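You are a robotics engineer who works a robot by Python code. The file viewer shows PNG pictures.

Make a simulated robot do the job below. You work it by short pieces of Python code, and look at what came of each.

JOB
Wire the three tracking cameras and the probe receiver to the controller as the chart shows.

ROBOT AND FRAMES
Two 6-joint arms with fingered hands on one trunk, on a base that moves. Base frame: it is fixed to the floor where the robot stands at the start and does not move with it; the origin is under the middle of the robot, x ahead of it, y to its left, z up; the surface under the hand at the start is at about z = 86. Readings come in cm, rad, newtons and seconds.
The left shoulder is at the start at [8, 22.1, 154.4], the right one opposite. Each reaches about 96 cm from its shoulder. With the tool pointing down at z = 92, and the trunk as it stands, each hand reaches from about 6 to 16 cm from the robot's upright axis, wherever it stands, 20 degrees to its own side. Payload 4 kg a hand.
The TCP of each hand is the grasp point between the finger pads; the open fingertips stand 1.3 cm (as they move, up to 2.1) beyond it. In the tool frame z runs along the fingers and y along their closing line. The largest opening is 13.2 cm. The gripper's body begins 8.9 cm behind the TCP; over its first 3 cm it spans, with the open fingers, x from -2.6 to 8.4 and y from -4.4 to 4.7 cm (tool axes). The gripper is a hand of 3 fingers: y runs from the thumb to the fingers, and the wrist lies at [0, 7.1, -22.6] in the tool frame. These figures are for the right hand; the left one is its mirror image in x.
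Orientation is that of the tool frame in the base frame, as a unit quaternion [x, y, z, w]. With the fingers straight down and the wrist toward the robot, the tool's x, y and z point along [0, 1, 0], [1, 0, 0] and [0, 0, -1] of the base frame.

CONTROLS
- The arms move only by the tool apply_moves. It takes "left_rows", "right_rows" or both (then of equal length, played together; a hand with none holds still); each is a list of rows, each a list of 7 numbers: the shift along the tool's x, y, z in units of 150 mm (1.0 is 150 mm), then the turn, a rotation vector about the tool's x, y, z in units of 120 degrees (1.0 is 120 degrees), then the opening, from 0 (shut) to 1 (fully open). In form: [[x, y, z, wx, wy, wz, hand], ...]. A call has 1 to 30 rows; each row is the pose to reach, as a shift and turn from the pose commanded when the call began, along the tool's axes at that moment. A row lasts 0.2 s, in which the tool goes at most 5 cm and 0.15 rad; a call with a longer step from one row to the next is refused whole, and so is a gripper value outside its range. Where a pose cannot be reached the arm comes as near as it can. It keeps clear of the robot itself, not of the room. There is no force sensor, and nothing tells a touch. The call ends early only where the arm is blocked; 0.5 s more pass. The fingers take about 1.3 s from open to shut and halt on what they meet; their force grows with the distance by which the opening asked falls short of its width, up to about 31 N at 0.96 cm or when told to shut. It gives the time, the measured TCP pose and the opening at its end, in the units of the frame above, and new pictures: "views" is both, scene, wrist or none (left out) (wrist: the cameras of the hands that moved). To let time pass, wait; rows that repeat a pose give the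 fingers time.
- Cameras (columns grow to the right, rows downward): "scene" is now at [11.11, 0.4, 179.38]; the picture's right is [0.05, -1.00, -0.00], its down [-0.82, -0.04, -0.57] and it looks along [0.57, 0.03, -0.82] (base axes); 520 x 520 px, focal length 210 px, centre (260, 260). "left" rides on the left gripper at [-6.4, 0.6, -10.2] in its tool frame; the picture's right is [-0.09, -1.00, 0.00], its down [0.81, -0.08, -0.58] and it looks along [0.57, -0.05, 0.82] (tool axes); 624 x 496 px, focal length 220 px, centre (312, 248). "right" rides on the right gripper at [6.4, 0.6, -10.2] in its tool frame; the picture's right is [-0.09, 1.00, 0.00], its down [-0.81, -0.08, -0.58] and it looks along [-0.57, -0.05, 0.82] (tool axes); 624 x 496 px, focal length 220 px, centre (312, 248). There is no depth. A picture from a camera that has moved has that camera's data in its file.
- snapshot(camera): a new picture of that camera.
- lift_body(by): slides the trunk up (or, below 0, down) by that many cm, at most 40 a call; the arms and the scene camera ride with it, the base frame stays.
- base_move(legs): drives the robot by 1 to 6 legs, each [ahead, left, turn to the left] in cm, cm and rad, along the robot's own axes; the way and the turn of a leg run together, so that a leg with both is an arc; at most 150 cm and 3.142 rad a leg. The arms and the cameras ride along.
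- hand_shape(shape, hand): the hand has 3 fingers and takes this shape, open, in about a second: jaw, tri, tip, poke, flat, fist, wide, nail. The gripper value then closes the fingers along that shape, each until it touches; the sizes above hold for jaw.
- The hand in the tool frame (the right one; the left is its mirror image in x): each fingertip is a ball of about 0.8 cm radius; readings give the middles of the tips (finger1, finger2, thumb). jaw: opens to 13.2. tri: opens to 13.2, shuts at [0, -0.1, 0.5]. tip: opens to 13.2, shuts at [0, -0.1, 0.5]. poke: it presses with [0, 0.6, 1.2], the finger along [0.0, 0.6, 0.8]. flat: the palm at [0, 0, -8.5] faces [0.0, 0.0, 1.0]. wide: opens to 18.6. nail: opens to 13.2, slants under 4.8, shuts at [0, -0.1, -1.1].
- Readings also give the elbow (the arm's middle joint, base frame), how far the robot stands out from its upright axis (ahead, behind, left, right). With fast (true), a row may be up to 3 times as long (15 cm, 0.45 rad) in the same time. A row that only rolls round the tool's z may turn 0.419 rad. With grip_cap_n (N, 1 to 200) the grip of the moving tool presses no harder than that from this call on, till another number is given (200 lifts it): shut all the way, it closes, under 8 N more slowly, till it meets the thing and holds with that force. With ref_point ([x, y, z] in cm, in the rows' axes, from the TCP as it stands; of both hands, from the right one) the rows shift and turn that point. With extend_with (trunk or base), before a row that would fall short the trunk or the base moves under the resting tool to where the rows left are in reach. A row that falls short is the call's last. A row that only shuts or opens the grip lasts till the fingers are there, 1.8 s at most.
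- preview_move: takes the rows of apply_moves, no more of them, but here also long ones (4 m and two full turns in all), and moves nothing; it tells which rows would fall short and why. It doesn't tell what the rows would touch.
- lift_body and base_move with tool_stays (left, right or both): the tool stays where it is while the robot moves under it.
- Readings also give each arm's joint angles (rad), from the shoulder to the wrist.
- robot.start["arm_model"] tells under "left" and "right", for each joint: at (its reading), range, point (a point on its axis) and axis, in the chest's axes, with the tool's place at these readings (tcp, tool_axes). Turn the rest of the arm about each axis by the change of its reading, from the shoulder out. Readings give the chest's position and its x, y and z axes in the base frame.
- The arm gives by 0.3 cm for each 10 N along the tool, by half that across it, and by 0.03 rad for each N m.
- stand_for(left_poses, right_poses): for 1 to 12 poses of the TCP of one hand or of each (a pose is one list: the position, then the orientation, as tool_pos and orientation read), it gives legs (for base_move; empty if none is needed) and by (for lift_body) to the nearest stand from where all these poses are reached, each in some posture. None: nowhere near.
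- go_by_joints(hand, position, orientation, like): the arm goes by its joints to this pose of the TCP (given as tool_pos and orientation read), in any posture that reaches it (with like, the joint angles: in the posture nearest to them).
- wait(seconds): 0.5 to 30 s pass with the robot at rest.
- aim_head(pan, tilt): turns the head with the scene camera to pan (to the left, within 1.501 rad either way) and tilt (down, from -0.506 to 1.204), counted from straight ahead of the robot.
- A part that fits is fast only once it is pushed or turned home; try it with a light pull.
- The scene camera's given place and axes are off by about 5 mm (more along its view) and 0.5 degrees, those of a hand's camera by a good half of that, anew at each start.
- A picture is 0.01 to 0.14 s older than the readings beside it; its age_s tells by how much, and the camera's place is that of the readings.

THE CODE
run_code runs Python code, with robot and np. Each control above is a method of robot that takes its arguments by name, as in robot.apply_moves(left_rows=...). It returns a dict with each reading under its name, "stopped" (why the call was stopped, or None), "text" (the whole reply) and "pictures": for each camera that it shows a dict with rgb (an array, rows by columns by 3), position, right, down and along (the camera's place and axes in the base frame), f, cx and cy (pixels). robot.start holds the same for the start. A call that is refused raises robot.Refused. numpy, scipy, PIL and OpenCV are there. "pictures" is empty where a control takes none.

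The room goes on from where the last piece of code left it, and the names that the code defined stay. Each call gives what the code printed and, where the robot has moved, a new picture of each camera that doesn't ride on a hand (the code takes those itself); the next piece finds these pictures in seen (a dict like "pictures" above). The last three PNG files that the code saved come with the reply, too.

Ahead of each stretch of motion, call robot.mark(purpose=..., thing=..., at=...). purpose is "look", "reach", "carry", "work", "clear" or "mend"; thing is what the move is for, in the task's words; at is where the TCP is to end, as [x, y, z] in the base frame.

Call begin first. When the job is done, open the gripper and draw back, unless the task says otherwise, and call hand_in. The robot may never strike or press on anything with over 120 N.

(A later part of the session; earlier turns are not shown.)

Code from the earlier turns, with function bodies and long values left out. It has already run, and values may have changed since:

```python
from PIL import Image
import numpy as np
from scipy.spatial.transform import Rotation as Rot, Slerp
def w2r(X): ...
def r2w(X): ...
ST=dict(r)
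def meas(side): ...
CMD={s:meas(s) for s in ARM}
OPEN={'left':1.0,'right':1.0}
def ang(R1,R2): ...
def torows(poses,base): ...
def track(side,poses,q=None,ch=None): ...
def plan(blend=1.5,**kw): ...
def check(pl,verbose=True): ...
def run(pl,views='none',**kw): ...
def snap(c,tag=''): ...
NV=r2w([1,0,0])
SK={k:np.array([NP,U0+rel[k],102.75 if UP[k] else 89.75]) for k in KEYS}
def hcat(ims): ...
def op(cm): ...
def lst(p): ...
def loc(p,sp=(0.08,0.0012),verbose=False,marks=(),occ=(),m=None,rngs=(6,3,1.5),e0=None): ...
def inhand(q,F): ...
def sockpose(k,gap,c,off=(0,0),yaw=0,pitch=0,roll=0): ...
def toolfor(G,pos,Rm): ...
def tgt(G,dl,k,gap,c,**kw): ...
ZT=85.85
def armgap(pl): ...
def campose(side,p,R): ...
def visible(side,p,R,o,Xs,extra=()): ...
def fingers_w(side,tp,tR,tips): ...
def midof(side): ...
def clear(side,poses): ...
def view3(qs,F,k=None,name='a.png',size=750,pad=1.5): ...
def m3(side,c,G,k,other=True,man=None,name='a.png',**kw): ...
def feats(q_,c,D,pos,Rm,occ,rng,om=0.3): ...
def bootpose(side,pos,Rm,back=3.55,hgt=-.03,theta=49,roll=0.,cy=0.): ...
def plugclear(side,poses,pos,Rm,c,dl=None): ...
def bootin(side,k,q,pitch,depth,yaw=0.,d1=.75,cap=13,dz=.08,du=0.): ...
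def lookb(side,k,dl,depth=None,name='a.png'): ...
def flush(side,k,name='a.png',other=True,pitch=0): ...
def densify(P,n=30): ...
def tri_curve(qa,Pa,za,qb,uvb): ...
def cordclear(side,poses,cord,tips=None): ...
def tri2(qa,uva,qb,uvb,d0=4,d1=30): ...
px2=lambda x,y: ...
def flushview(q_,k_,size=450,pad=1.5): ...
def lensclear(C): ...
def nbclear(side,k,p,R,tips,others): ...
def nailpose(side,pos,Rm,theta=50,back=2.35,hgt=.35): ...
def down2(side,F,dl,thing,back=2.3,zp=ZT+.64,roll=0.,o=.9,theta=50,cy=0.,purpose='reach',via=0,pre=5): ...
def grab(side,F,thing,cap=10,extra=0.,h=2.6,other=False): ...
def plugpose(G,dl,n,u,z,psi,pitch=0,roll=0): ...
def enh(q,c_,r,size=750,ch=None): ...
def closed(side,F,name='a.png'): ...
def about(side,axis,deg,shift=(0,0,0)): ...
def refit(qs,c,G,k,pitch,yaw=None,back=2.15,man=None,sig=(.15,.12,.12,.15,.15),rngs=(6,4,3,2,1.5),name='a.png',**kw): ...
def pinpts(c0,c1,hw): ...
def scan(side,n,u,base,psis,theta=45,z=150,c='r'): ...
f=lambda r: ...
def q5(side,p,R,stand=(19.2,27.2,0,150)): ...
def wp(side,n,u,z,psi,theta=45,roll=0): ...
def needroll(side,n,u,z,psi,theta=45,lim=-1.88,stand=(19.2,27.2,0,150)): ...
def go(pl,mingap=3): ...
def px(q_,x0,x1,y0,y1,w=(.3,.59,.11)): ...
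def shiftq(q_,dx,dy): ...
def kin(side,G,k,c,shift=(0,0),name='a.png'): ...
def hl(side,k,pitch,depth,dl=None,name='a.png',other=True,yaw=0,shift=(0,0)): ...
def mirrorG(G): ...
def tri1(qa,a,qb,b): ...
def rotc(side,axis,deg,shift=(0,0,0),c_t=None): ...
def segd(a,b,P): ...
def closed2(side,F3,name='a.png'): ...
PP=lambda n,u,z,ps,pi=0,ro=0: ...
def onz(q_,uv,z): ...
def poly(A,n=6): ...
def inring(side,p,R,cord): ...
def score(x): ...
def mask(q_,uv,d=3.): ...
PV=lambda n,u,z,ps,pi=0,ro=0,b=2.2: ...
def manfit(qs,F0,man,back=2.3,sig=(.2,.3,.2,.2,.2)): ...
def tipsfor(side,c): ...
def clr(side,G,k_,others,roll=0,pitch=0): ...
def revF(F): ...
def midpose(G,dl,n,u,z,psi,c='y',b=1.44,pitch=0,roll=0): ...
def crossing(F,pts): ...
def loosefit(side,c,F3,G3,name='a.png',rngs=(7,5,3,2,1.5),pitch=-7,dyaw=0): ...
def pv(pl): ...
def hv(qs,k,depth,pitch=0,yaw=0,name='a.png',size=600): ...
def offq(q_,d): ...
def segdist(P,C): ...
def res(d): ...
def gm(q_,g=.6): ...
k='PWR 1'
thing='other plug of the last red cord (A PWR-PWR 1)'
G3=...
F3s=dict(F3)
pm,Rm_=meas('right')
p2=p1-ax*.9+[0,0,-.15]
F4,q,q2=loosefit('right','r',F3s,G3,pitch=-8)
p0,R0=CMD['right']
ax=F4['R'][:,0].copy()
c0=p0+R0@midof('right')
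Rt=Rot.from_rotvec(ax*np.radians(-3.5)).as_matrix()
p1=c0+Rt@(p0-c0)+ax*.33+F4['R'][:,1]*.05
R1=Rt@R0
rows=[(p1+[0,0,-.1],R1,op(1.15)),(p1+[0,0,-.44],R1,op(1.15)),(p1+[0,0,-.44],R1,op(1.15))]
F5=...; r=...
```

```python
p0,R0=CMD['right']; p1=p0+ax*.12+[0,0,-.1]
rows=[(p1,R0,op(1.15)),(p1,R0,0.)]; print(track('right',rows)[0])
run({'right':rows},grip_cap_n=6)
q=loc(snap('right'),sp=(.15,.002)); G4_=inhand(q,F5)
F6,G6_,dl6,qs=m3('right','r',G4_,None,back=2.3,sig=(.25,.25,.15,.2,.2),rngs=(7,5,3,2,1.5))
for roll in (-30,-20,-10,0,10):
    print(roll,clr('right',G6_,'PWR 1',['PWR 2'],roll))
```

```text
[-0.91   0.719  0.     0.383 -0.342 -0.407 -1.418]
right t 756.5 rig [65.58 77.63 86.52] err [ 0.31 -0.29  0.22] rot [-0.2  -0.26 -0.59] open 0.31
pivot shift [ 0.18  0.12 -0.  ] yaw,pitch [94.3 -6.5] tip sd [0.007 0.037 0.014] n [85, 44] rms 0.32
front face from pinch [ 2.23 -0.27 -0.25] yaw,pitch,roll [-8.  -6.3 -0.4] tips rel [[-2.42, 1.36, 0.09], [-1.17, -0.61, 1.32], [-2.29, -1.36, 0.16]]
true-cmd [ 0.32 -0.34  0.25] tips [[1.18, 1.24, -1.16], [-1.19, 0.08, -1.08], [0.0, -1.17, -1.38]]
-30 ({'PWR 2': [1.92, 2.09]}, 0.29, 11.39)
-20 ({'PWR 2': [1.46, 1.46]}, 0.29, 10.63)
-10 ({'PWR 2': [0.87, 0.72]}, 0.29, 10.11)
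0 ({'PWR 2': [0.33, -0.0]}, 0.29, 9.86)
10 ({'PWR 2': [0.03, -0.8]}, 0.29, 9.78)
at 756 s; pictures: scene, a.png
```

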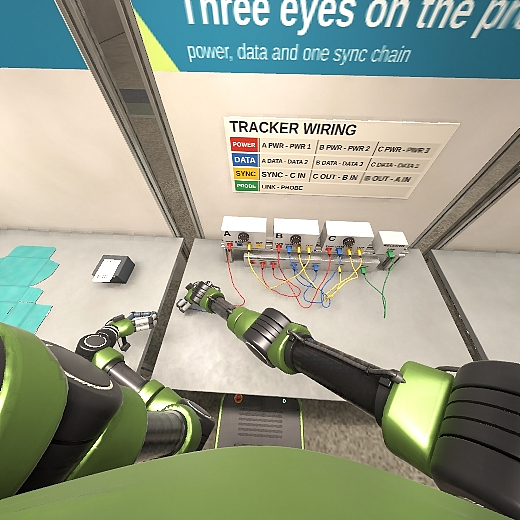

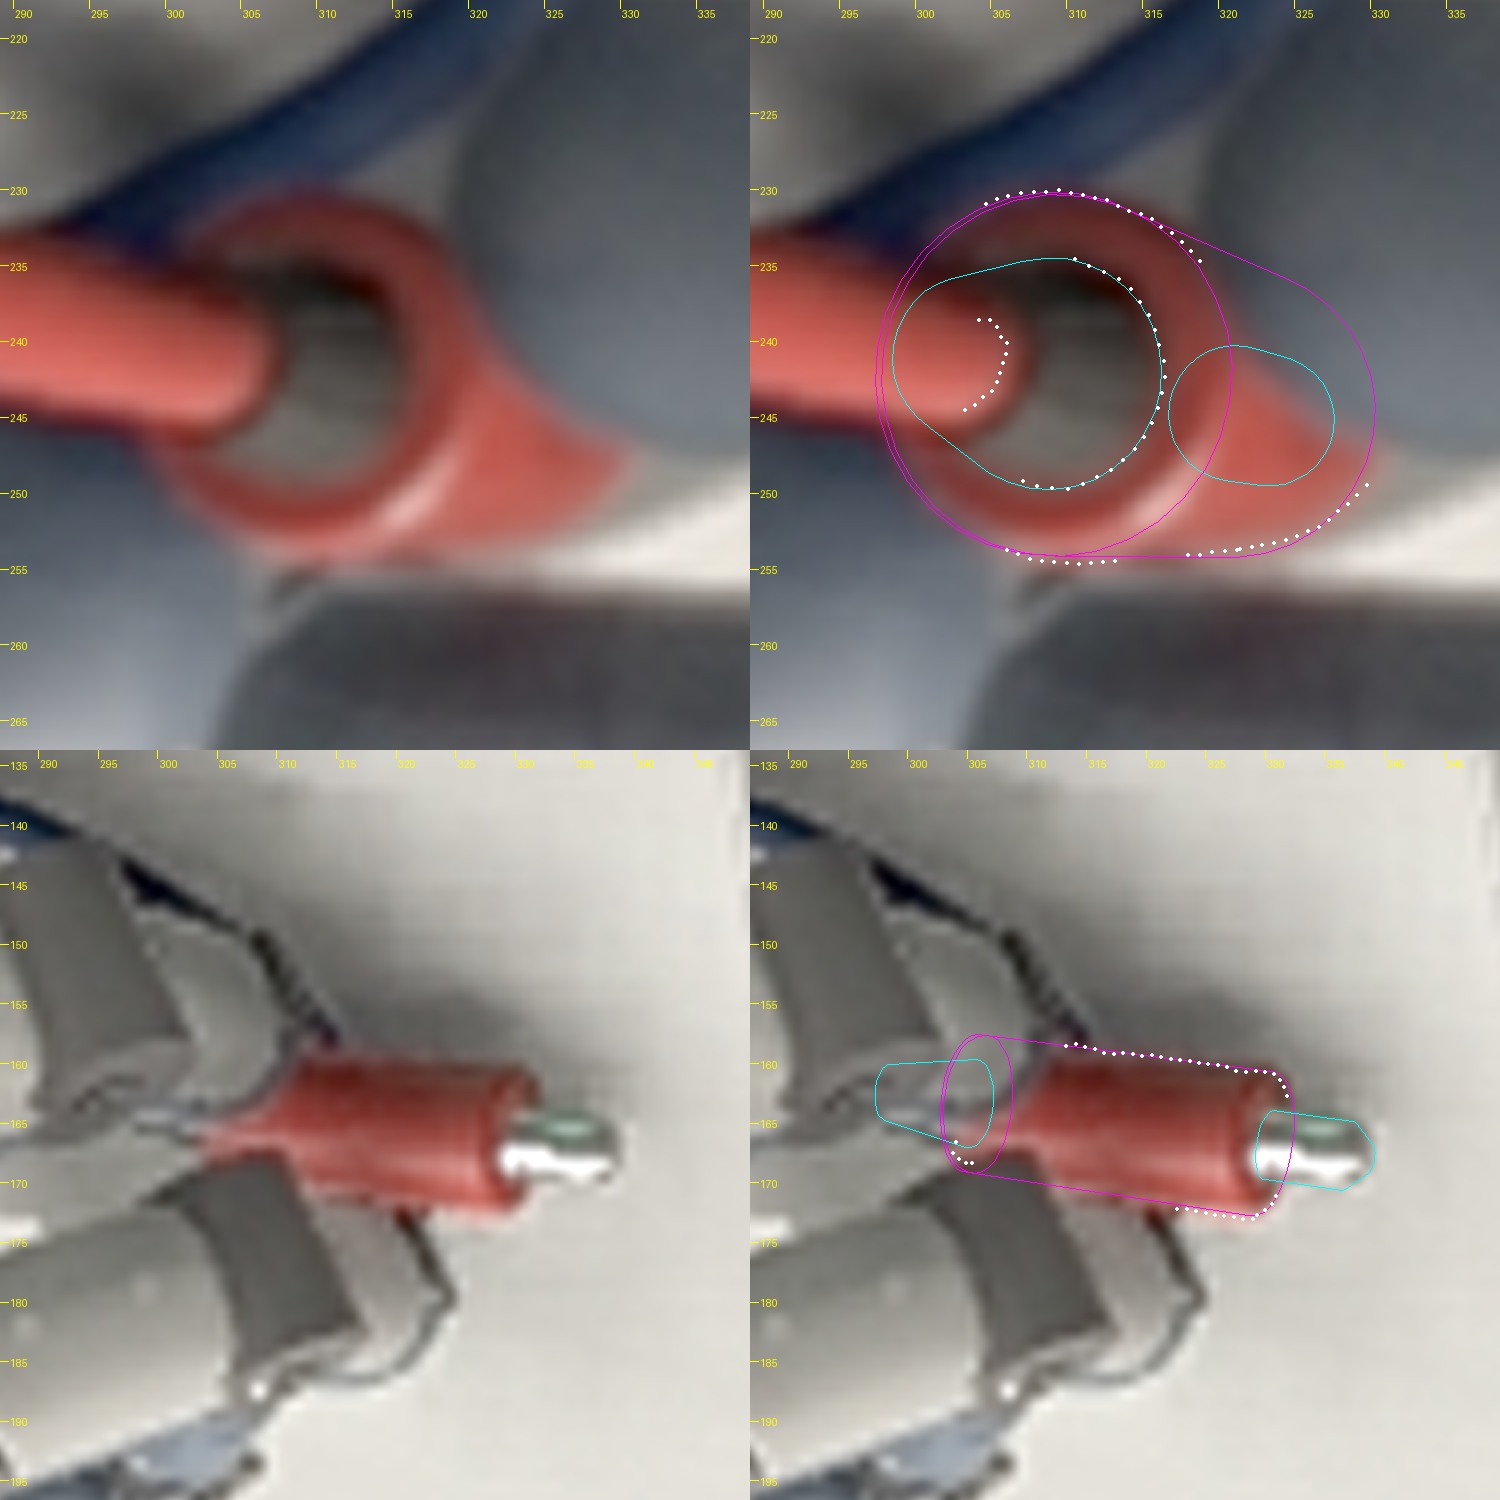

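```python
p0,R0=CMD['right']
robot.mark(purpose='carry',thing=thing+' to PWR 1',at=lst(p0+[0,0,1.5]))
run({'right':[(p0+[0,0,.18],R0,0.),(p0+[0,0,.25],R0,0.),(p0+[0,0,.7]-ax*.1,R0,0.),(p0+[0,0,1.5]-ax*.3,R0,0.)]},grip_cap_n=8)
F7,G7_,dl7,qs=m3('right','r',G6_,None,back=2.3,sig=(.15,.15,.15,.2,.2),rngs=(7,5,3,2,1.5))
hcat([Image.fromarray(q_['rgb']).resize((880,700)) for q_ in qs]).save('b.png')
```

```text
right t 758.0 rig [65.28 77.28 87.84] err [-0.01 -0.34  0.04] rot [-0.18  0.09 -0.56] open 0.2
pivot shift [-0.12 -0.02  0.07] yaw,pitch [96.3 -4.5] tip sd [0.007 0.037 0.013] n [87, 39] rms 0.18
front face from pinch [ 2.25 -0.07 -0.11] yaw,pitch,roll [-5.9 -4.3 -0.2] tips rel [[-2.3, 1.21, 0.02], [-1.3, -0.8, 1.41], [-2.24, -1.29, 0.13]]
true-cmd [ 0.07 -0.43  0.06] tips [[1.14, 1.22, -1.11], [-1.24, 0.1, -1.34], [0.0, -0.96, -1.34]]
at 758 s; pictures: scene, a.png, b.png
```

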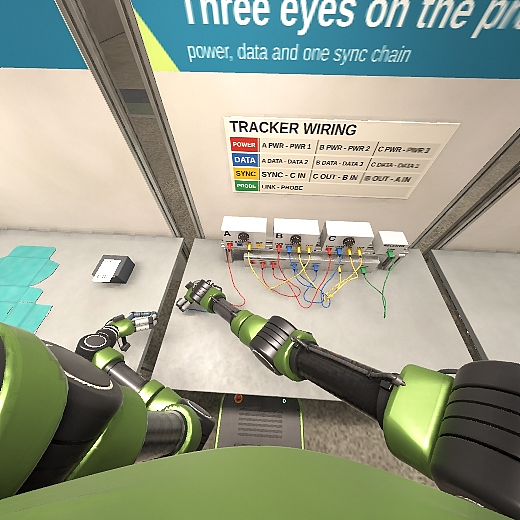

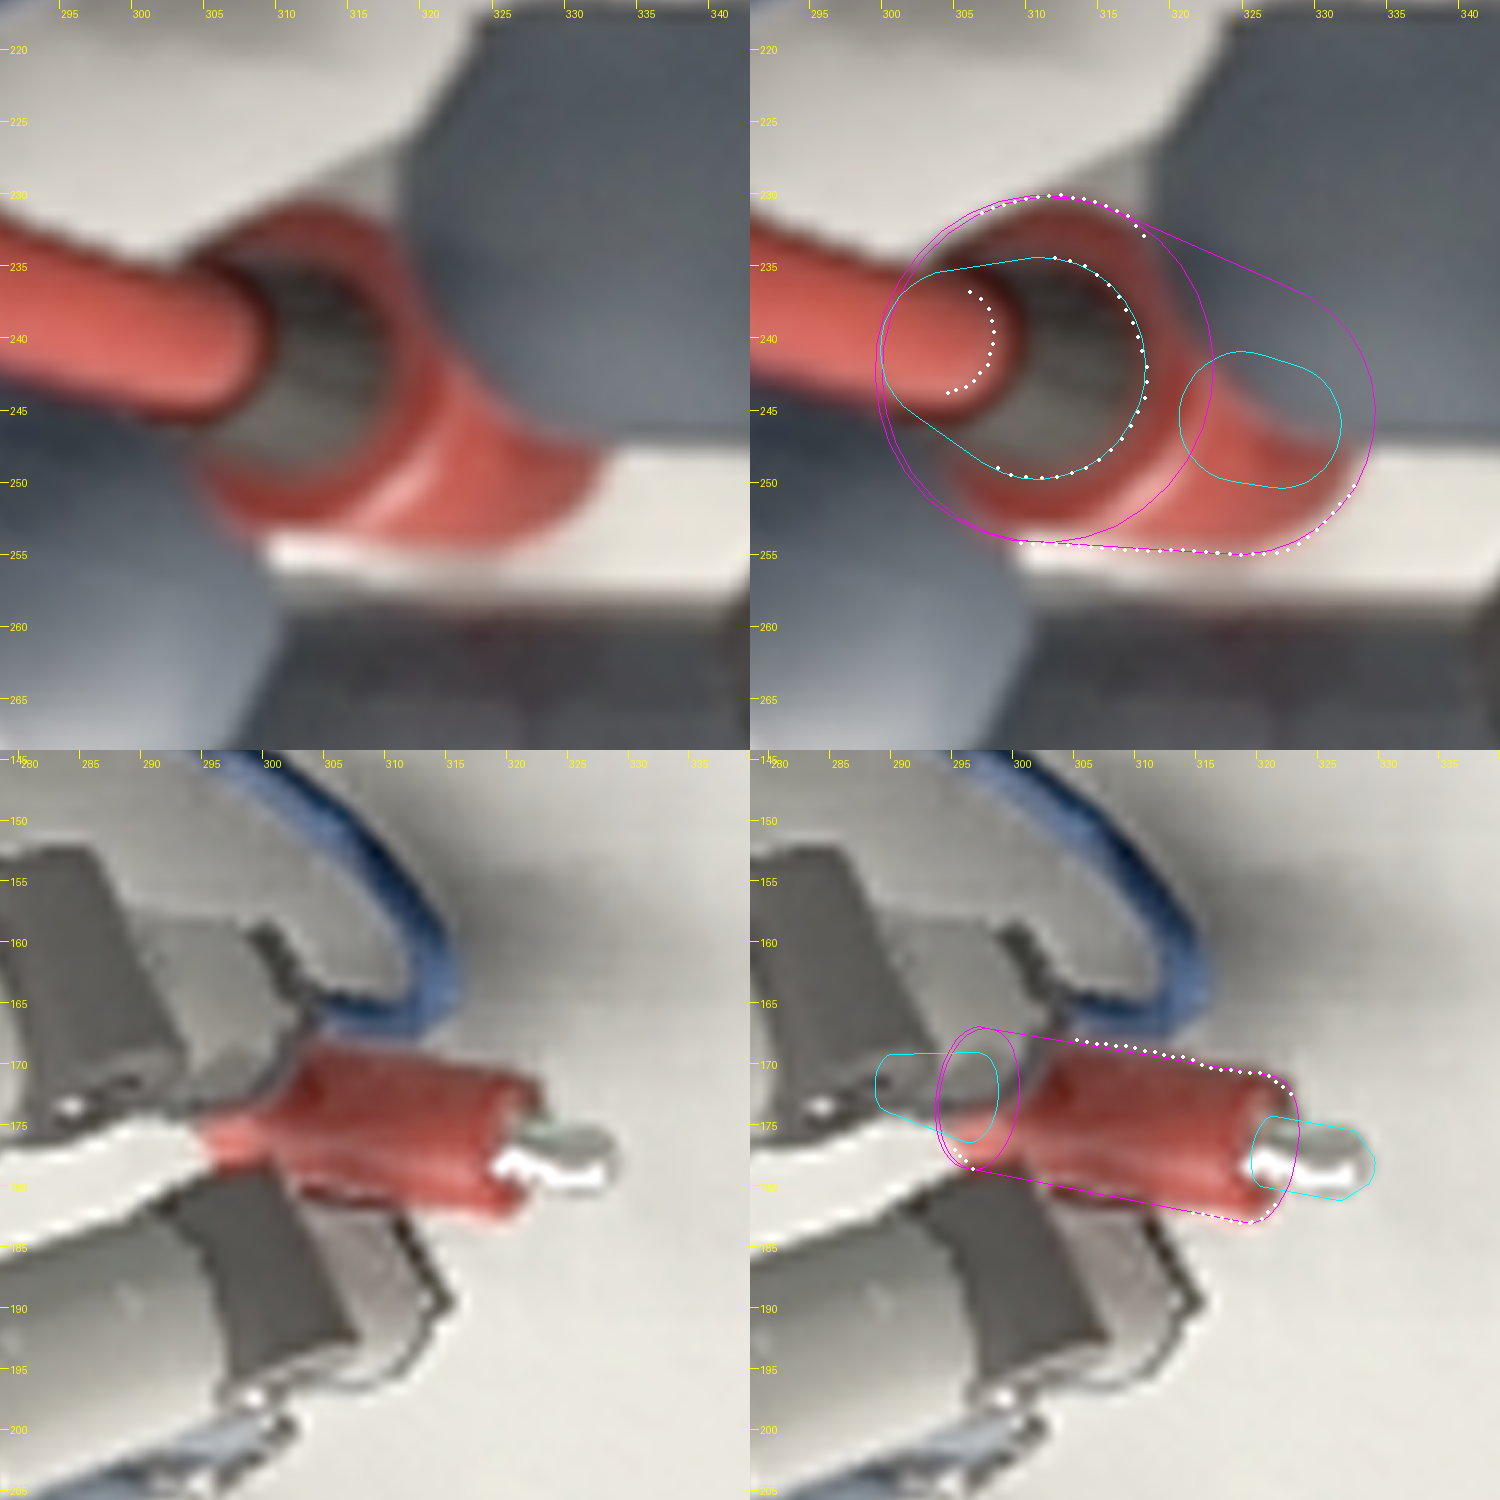

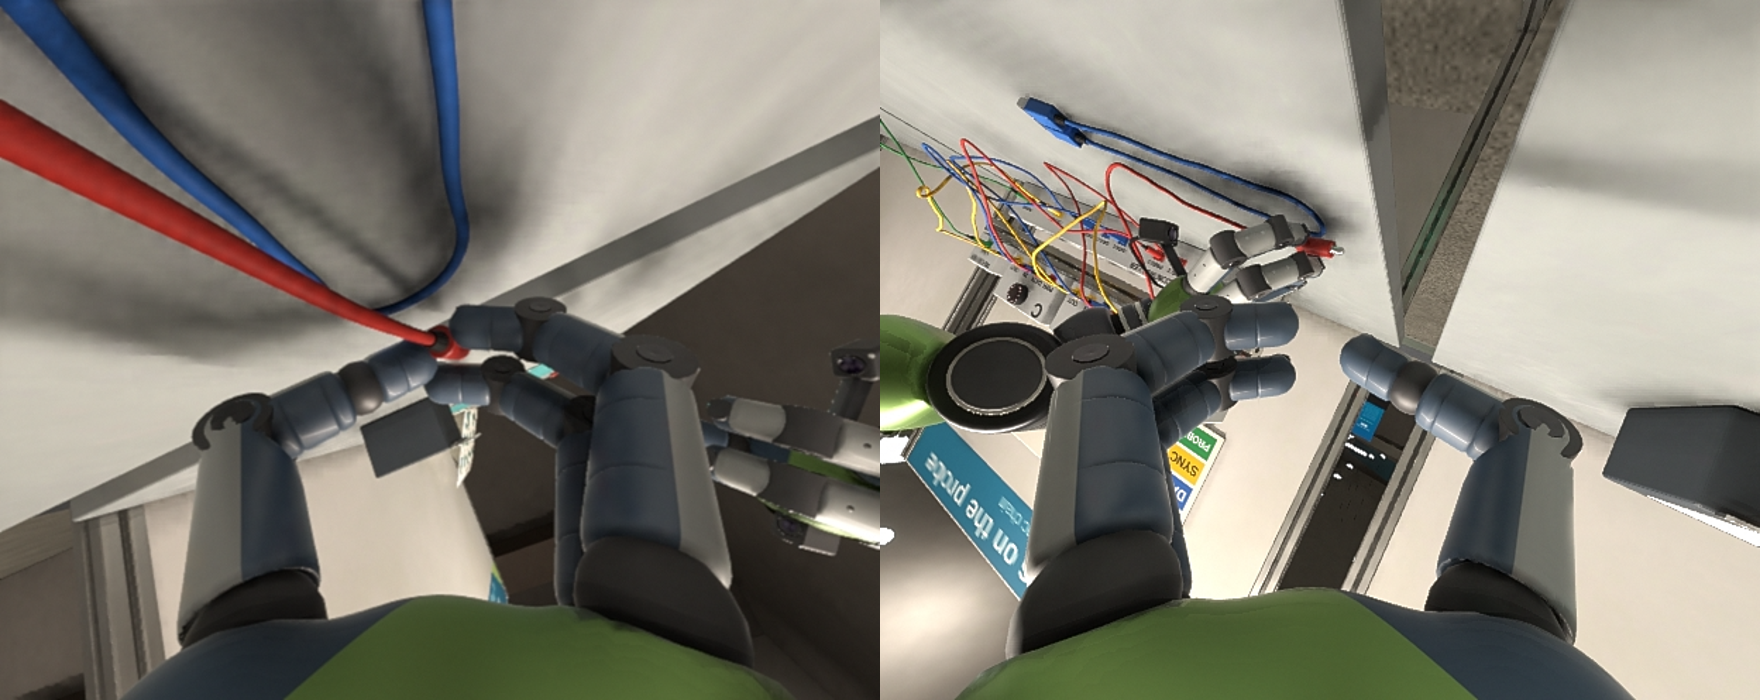

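```python
G=G7_; dl0=(r2w([.0,-.3,.05]),dl7[1]); p0,R0=CMD['right']; RL=-12
for roll in (-20,-15,-12,-8): print(roll,clr('right',G,'PWR 1',['PWR 2','A PWR','A IN'],roll))
pe,Re=tgt(G,dl0,k,3.0,'r',roll=np.radians(RL))
wR=[(*midpose(G,dl0,66,72,ZT+4.2,82,'r',b=2.25),0.,.6),(*midpose(G,dl0,72,60,ZT+4.5,40,'r',b=2.25,roll=-6),0.,.7),(*midpose(G,dl0,77.5,50,ZT+4.1,6,'r',b=2.25,roll=RL),0.,.6),(pe-NV*1.,Re,0.,.4),(pe,Re,0.,.3)]
for obs in [(78.5,64,96.3,-78,63),(79,66,96,-78,63),(79.5,66,95.5,-80,60)]:
    wL=[(*wp('left',58,84,98,-45,56),op(1.6),.3),(*wp('left',72,80,101,-70,60),op(1.6),1),(*wp('left',*obs),op(1.6),1)]
    pl=plan(blend=2,right=wR,left=wL); print(obs,check(pl),armgap(pl),len(pl['right']))
    X=r2w(SK[k]); print(visible('left',*wp('left',*obs),1.6,[X,X-NV*1.5,X-NV*3.5],extra=fingers_w('right',*toolfor(G,*sockpose(k,.5,'r',roll=np.radians(RL))),tipsfor('right','r'))))
print(clear('left',pl['left'][::3])); print(clear('right',pl['right'][::3])); print(pv(pl))
print('camera',w2r(campose('right',pe,Re)['position']).round(1))
```

```text
-20 ({'PWR 2': [1.44, 1.46]}, 0.15, 10.42)
-15 ({'PWR 2': [1.16, 1.12]}, 0.15, 10.12)
-12 ({'PWR 2': [0.99, 0.9]}, 0.15, 9.97)
-8 ({'PWR 2': [0.78, 0.61]}, 0.15, 9.81)
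right rows 24 min margin [0.96 1.43 0.63 1.93 0.42 1.5 ] max step 0.12 end q [-0.77  0.55  0.    0.72 -0.91 -1.57 -0.02]
left rows 24 min margin [0.77 0.9  0.65 2.07 0.69 0.3 ] max step 0.06 end q [ 0.38  0.18  0.    1.41  0.79 -1.07 -2.65]
(78.5, 64, 96.3, -78, 63) True 4.7 24
([[327.0, 187.0], [319.0, 181.0], [307.0, 172.0]], [8.4, -2.1, -3.6])
right rows 24 min margin [0.96 1.43 0.63 1.93 0.42 1.5 ] max step 0.12 end q [-0.77  0.55  0.    0.72 -0.91 -1.57 -0.02]
left rows 24 min margin [0.77 0.9  0.65 2.05 0.7  0.3 ] max step 0.06 end q [ 0.42  0.21  0.    1.36  0.81 -1.08 -2.7 ]
(79, 66, 96, -78, 63) True 6.2 24
([[316.0, 186.0], [308.0, 180.0], [296.0, 172.0]], [9.5, -0.8, -4.0])
right rows 24 min margin [0.96 1.43 0.63 1.93 0.42 1.5 ] max step 0.12 end q [-0.77  0.55  0.    0.72 -0.91 -1.57 -0.02]
left rows 24 min margin [0.77 0.9  0.65 2.09 0.7  0.28] max step 0.06 end q [ 0.4   0.24  0.    1.33  0.77 -1.08 -2.72]
(79.5, 66, 95.5, -80, 60) True 6.2 24
([[312.0, 197.0], [303.0, 191.0], [291.0, 183.0]], [10.4, 0.1, -4.8])
('max n', [57.9, 58.7, 60.3, 65.7, 73.0, 78.1, 81.4, 84.2], 'min z', [8.18, 9.27, 10.84, 12.22, 13.46, 12.88, 10.78, 8.97])
('max n', [71.4, 71.5, 72.2, 72.9, 74.2, 76.5, 78.8, 81.3], 'min z', [1.28, 2.83, 3.17, 3.25, 3.28, 3.11, 2.91, 2.66])
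every row is in reach
camera [69.5 51.3 91.1]
at 758 s; pictures: scene
```

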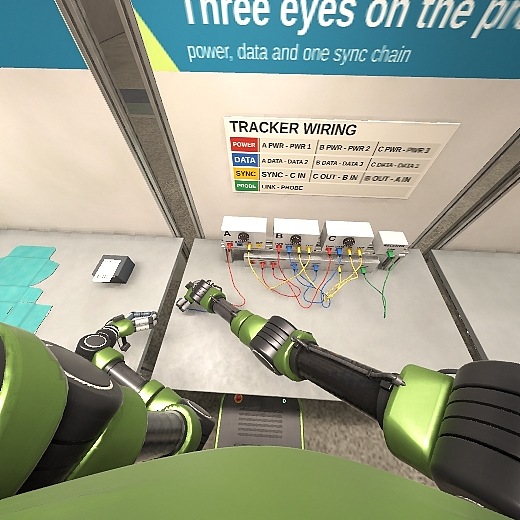

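```python
wL=[(*wp('left',58,84,98,-45,56),op(1.6),.3),(*wp('left',72,80,101,-70,60),op(1.6),1),(*wp('left',79,66,96,-78,63),op(1.6),1)]
pl=plan(blend=2,right=wR,left=wL)
robot.mark(purpose='carry',thing=thing+' to PWR 1',at=lst(pe))
r=go(pl)
F8,G8_,dl,qs=m3('right','r',G,k)
hcat([Image.fromarray(q_['rgb']).resize((880,700)) for q_ in qs]).save('b.png')
```

```text
right rows 24 min margin [0.96 1.43 0.63 1.93 0.42 1.5 ] max step 0.12 end q [-0.77  0.55  0.    0.72 -0.91 -1.57 -0.02]
left rows 24 min margin [0.77 0.9  0.65 2.05 0.7  0.3 ] max step 0.06 end q [ 0.42  0.21  0.    1.36  0.81 -1.08 -2.7 ]
arm gap 6.2
right t 763.2 rig [81.04 47.64 90.03] err [-0.15 -0.48  0.4 ] rot [-0.22 -0.08 -0.49] open 0.21
left t 763.2 rig [79.51 65.03 96.31] err [ 0.02 -0.14  0.18] rot [-0.14 -0.07 -0.13] open 1.54
pivot shift [0.   0.12 0.04] yaw,pitch [9.8 5.2] tip sd [0.027 0.082 0.022] n [74, 15] rms 0.57
tip-socket [-3.19  0.61  0.58] ypr [9.8 5.2 0. ] | if unmoved in hand [-3.13 -0.05  0.24]
front face from pinch [2.28 0.38 0.25] yaw,pitch,roll [ 2.5  2.9 -0.1] tips rel [[-2.15, 1.05, -0.3], [-1.28, -0.76, 1.42], [-2.44, -1.34, 0.38]]
true-cmd [-0.13 -0.36  0.29] tips [[1.14, 1.22, -1.11], [-1.24, 0.1, -1.34], [0.0, -0.96, -1.34]]
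at 763 s; pictures: scene, a.png, b.png
```

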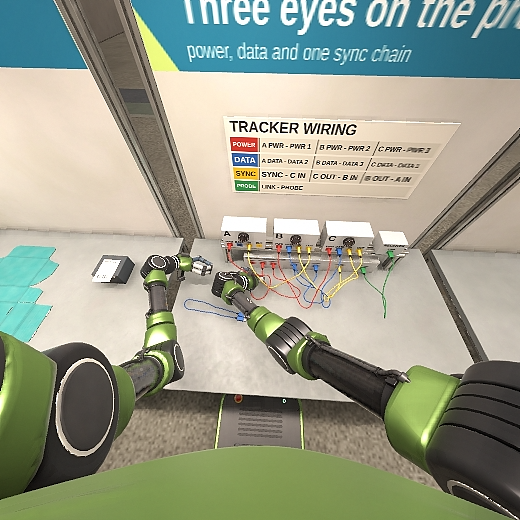

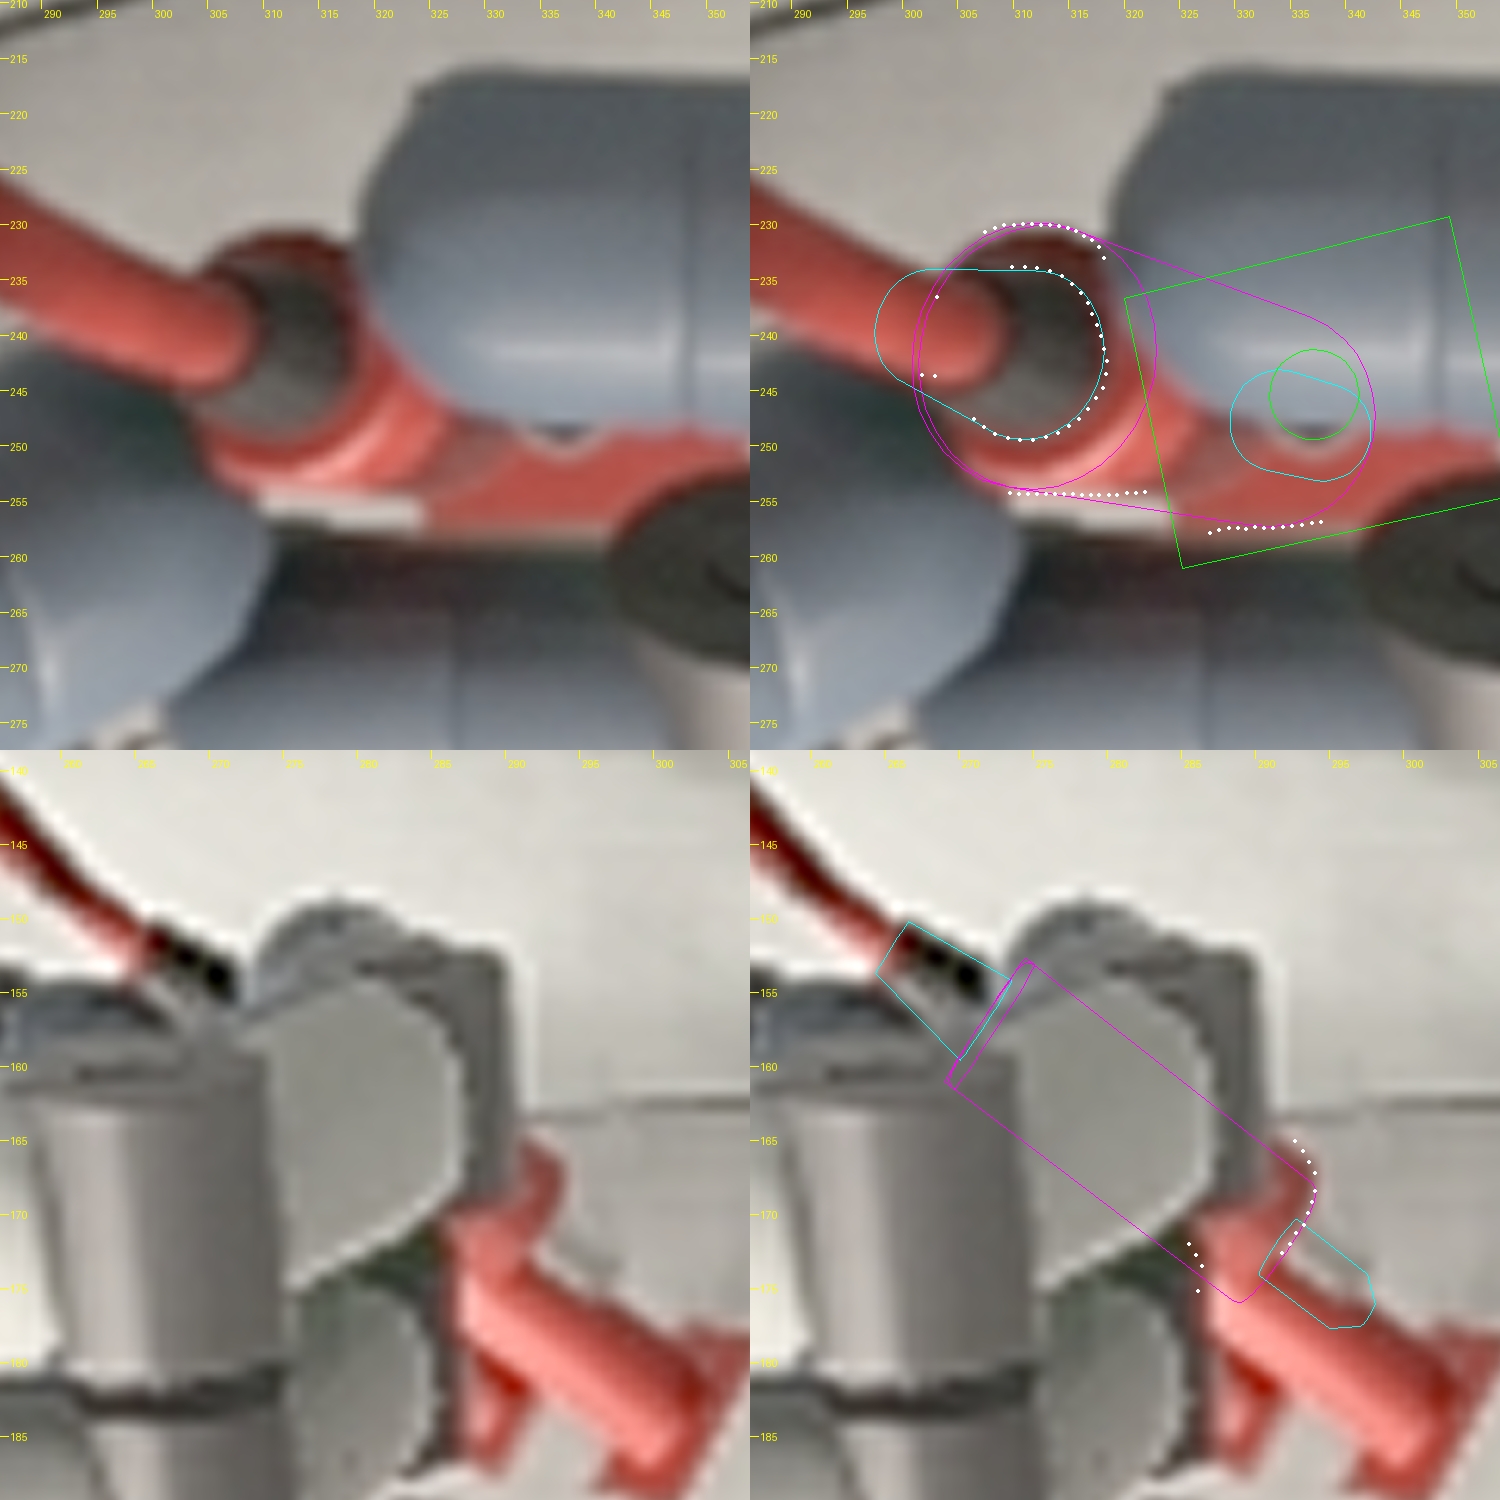

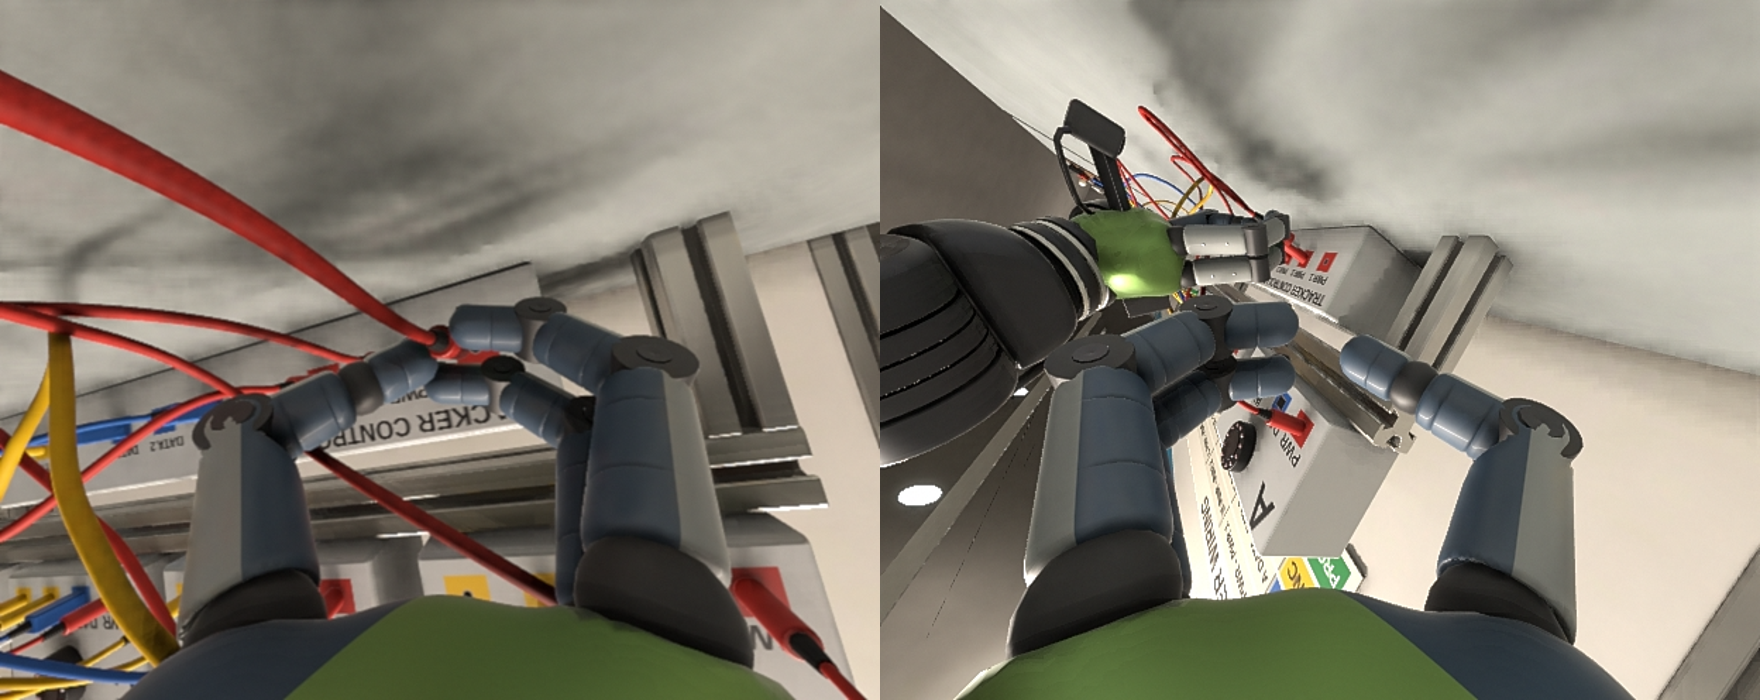

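```python
F,dl,qs=kin('right',G,k,'r')
```

```text
tip-socket [-3.13 -0.06  0.24] ypr [  0.1  -0.2 -12. ] true-cmd [-0.13 -0.36  0.29] [[1.14, 1.22, -1.11], [-1.24, 0.1, -1.34], [0.0, -0.96, -1.34]]
at 763 s; pictures: a.png
```

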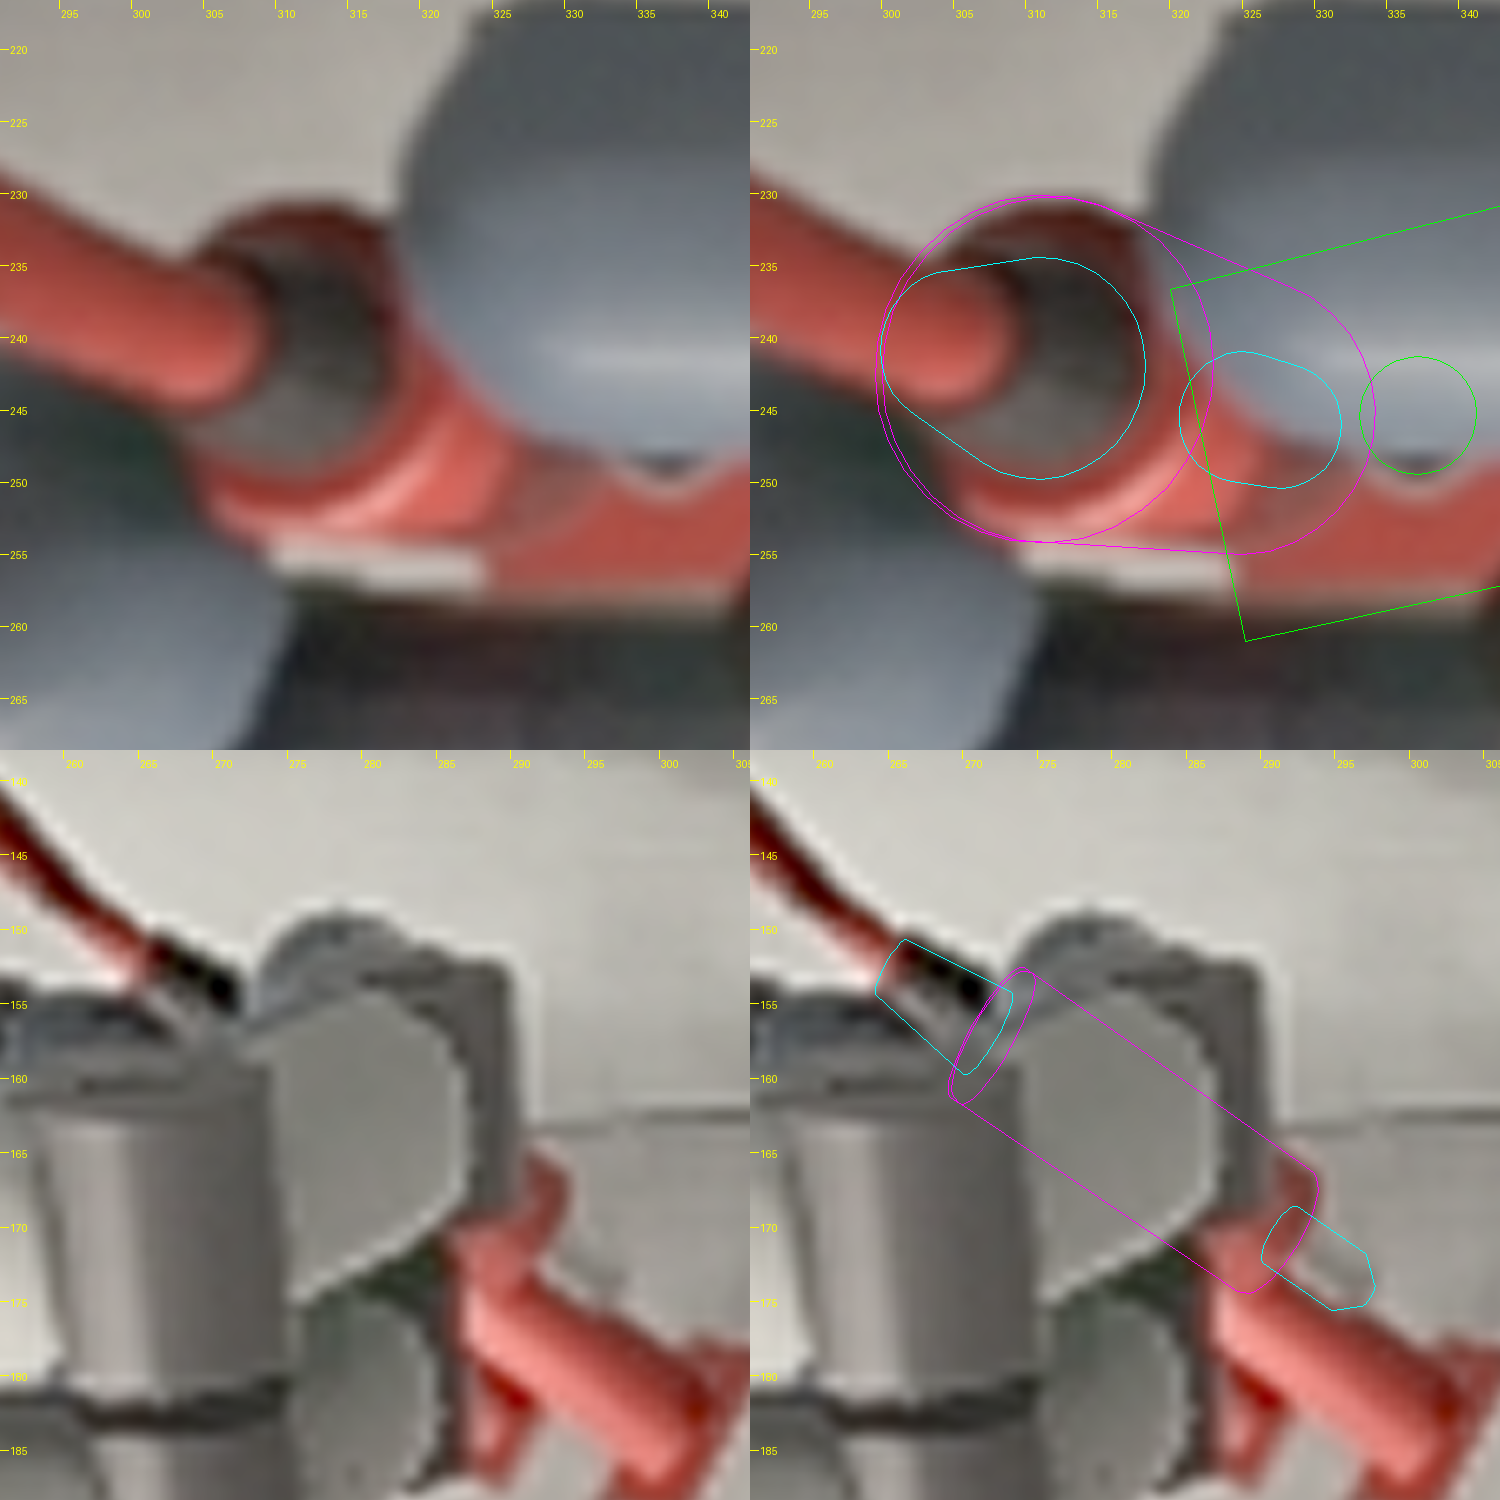

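```python
pe,Re=tgt(G,dl,k,.5,'r',roll=np.radians(RL))
robot.mark(purpose='carry',thing=thing+' to PWR 1',at=lst(pe))
run(plan(right=[(pe,Re,0.,.25)]))
F,dl,qs=kin('right',G,k,'r')
```

```text
right t 764.8 rig [83.67 48.01 89.38] err [-0.15 -0.17 -0.  ] rot [-0.18  0.07 -0.43] open 0.21
tip-socket [-0.46  0.17 -0.27] ypr [  0.1  -0.1 -12. ] true-cmd [-0.09 -0.2   0.02] [[1.14, 1.22, -1.11], [-1.24, 0.1, -1.34], [0.0, -0.96, -1.34]]
at 765 s; pictures: scene, a.png
```

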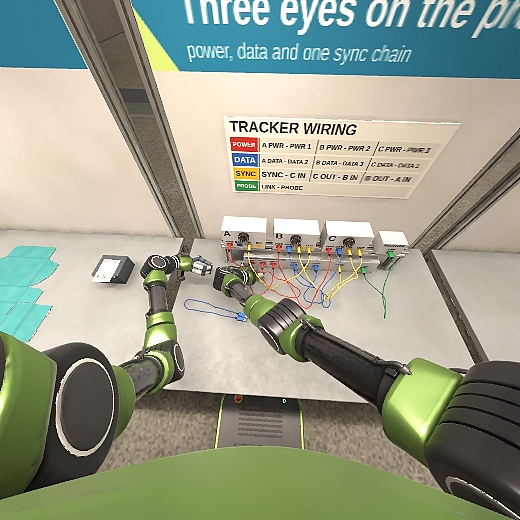

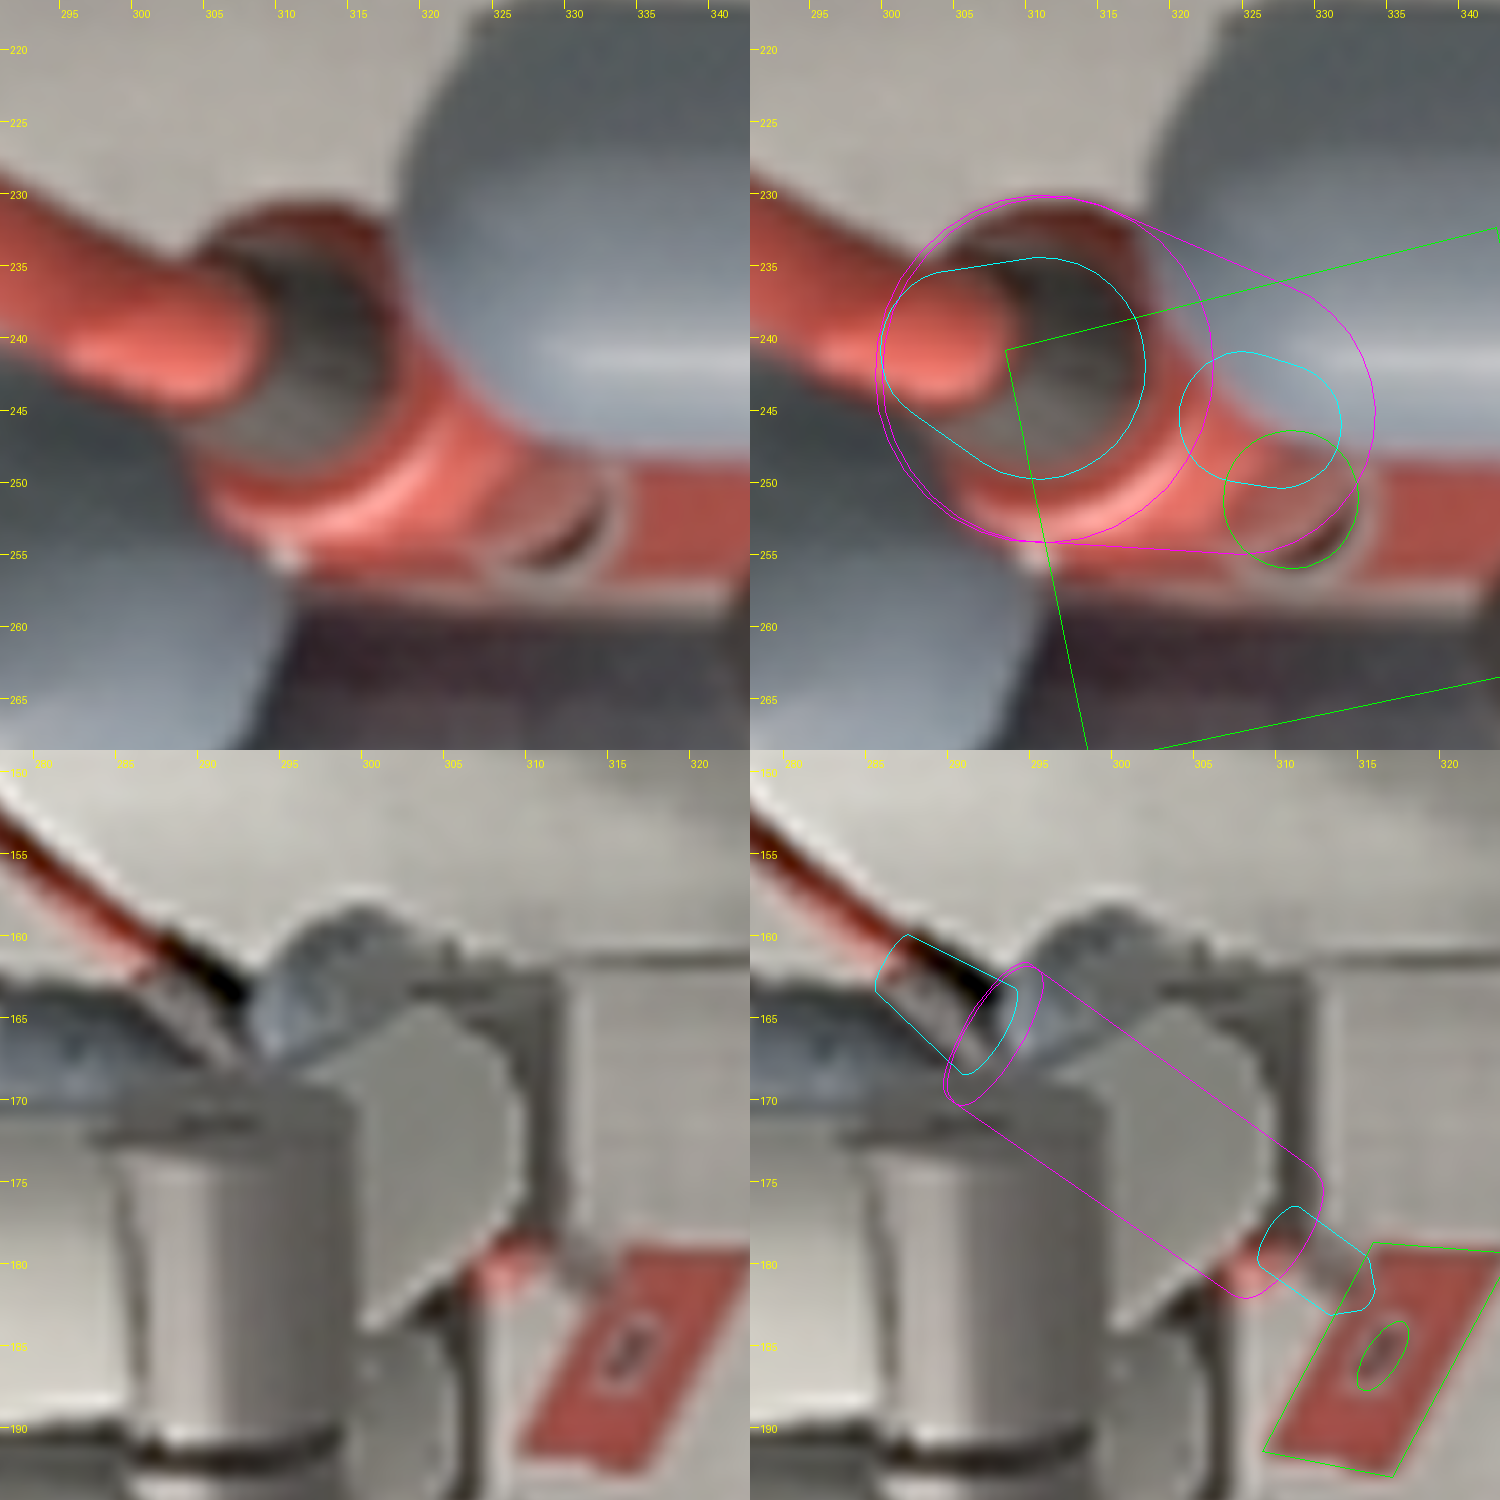

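```python
p0,R0=CMD['right']; p1=p0+r2w([.2,-.17,.27])
run({'right':[(p1,R0,0.),(p1,R0,0.)]})
F,dl,qs=kin('right',G,k,'r')
```

```text
right t 765.3 rig [83.95 47.97 89.74] err [-0.07 -0.04  0.09] rot [-0.17  0.17 -0.43] open 0.21
tip-socket [-0.3   0.03 -0.01] ypr [  0.1  -0.1 -11.9] true-cmd [-0.12 -0.17  0.02] [[1.14, 1.22, -1.11], [-1.24, 0.1, -1.34], [0.0, -0.96, -1.34]]
at 765 s; pictures: scene, a.png
```

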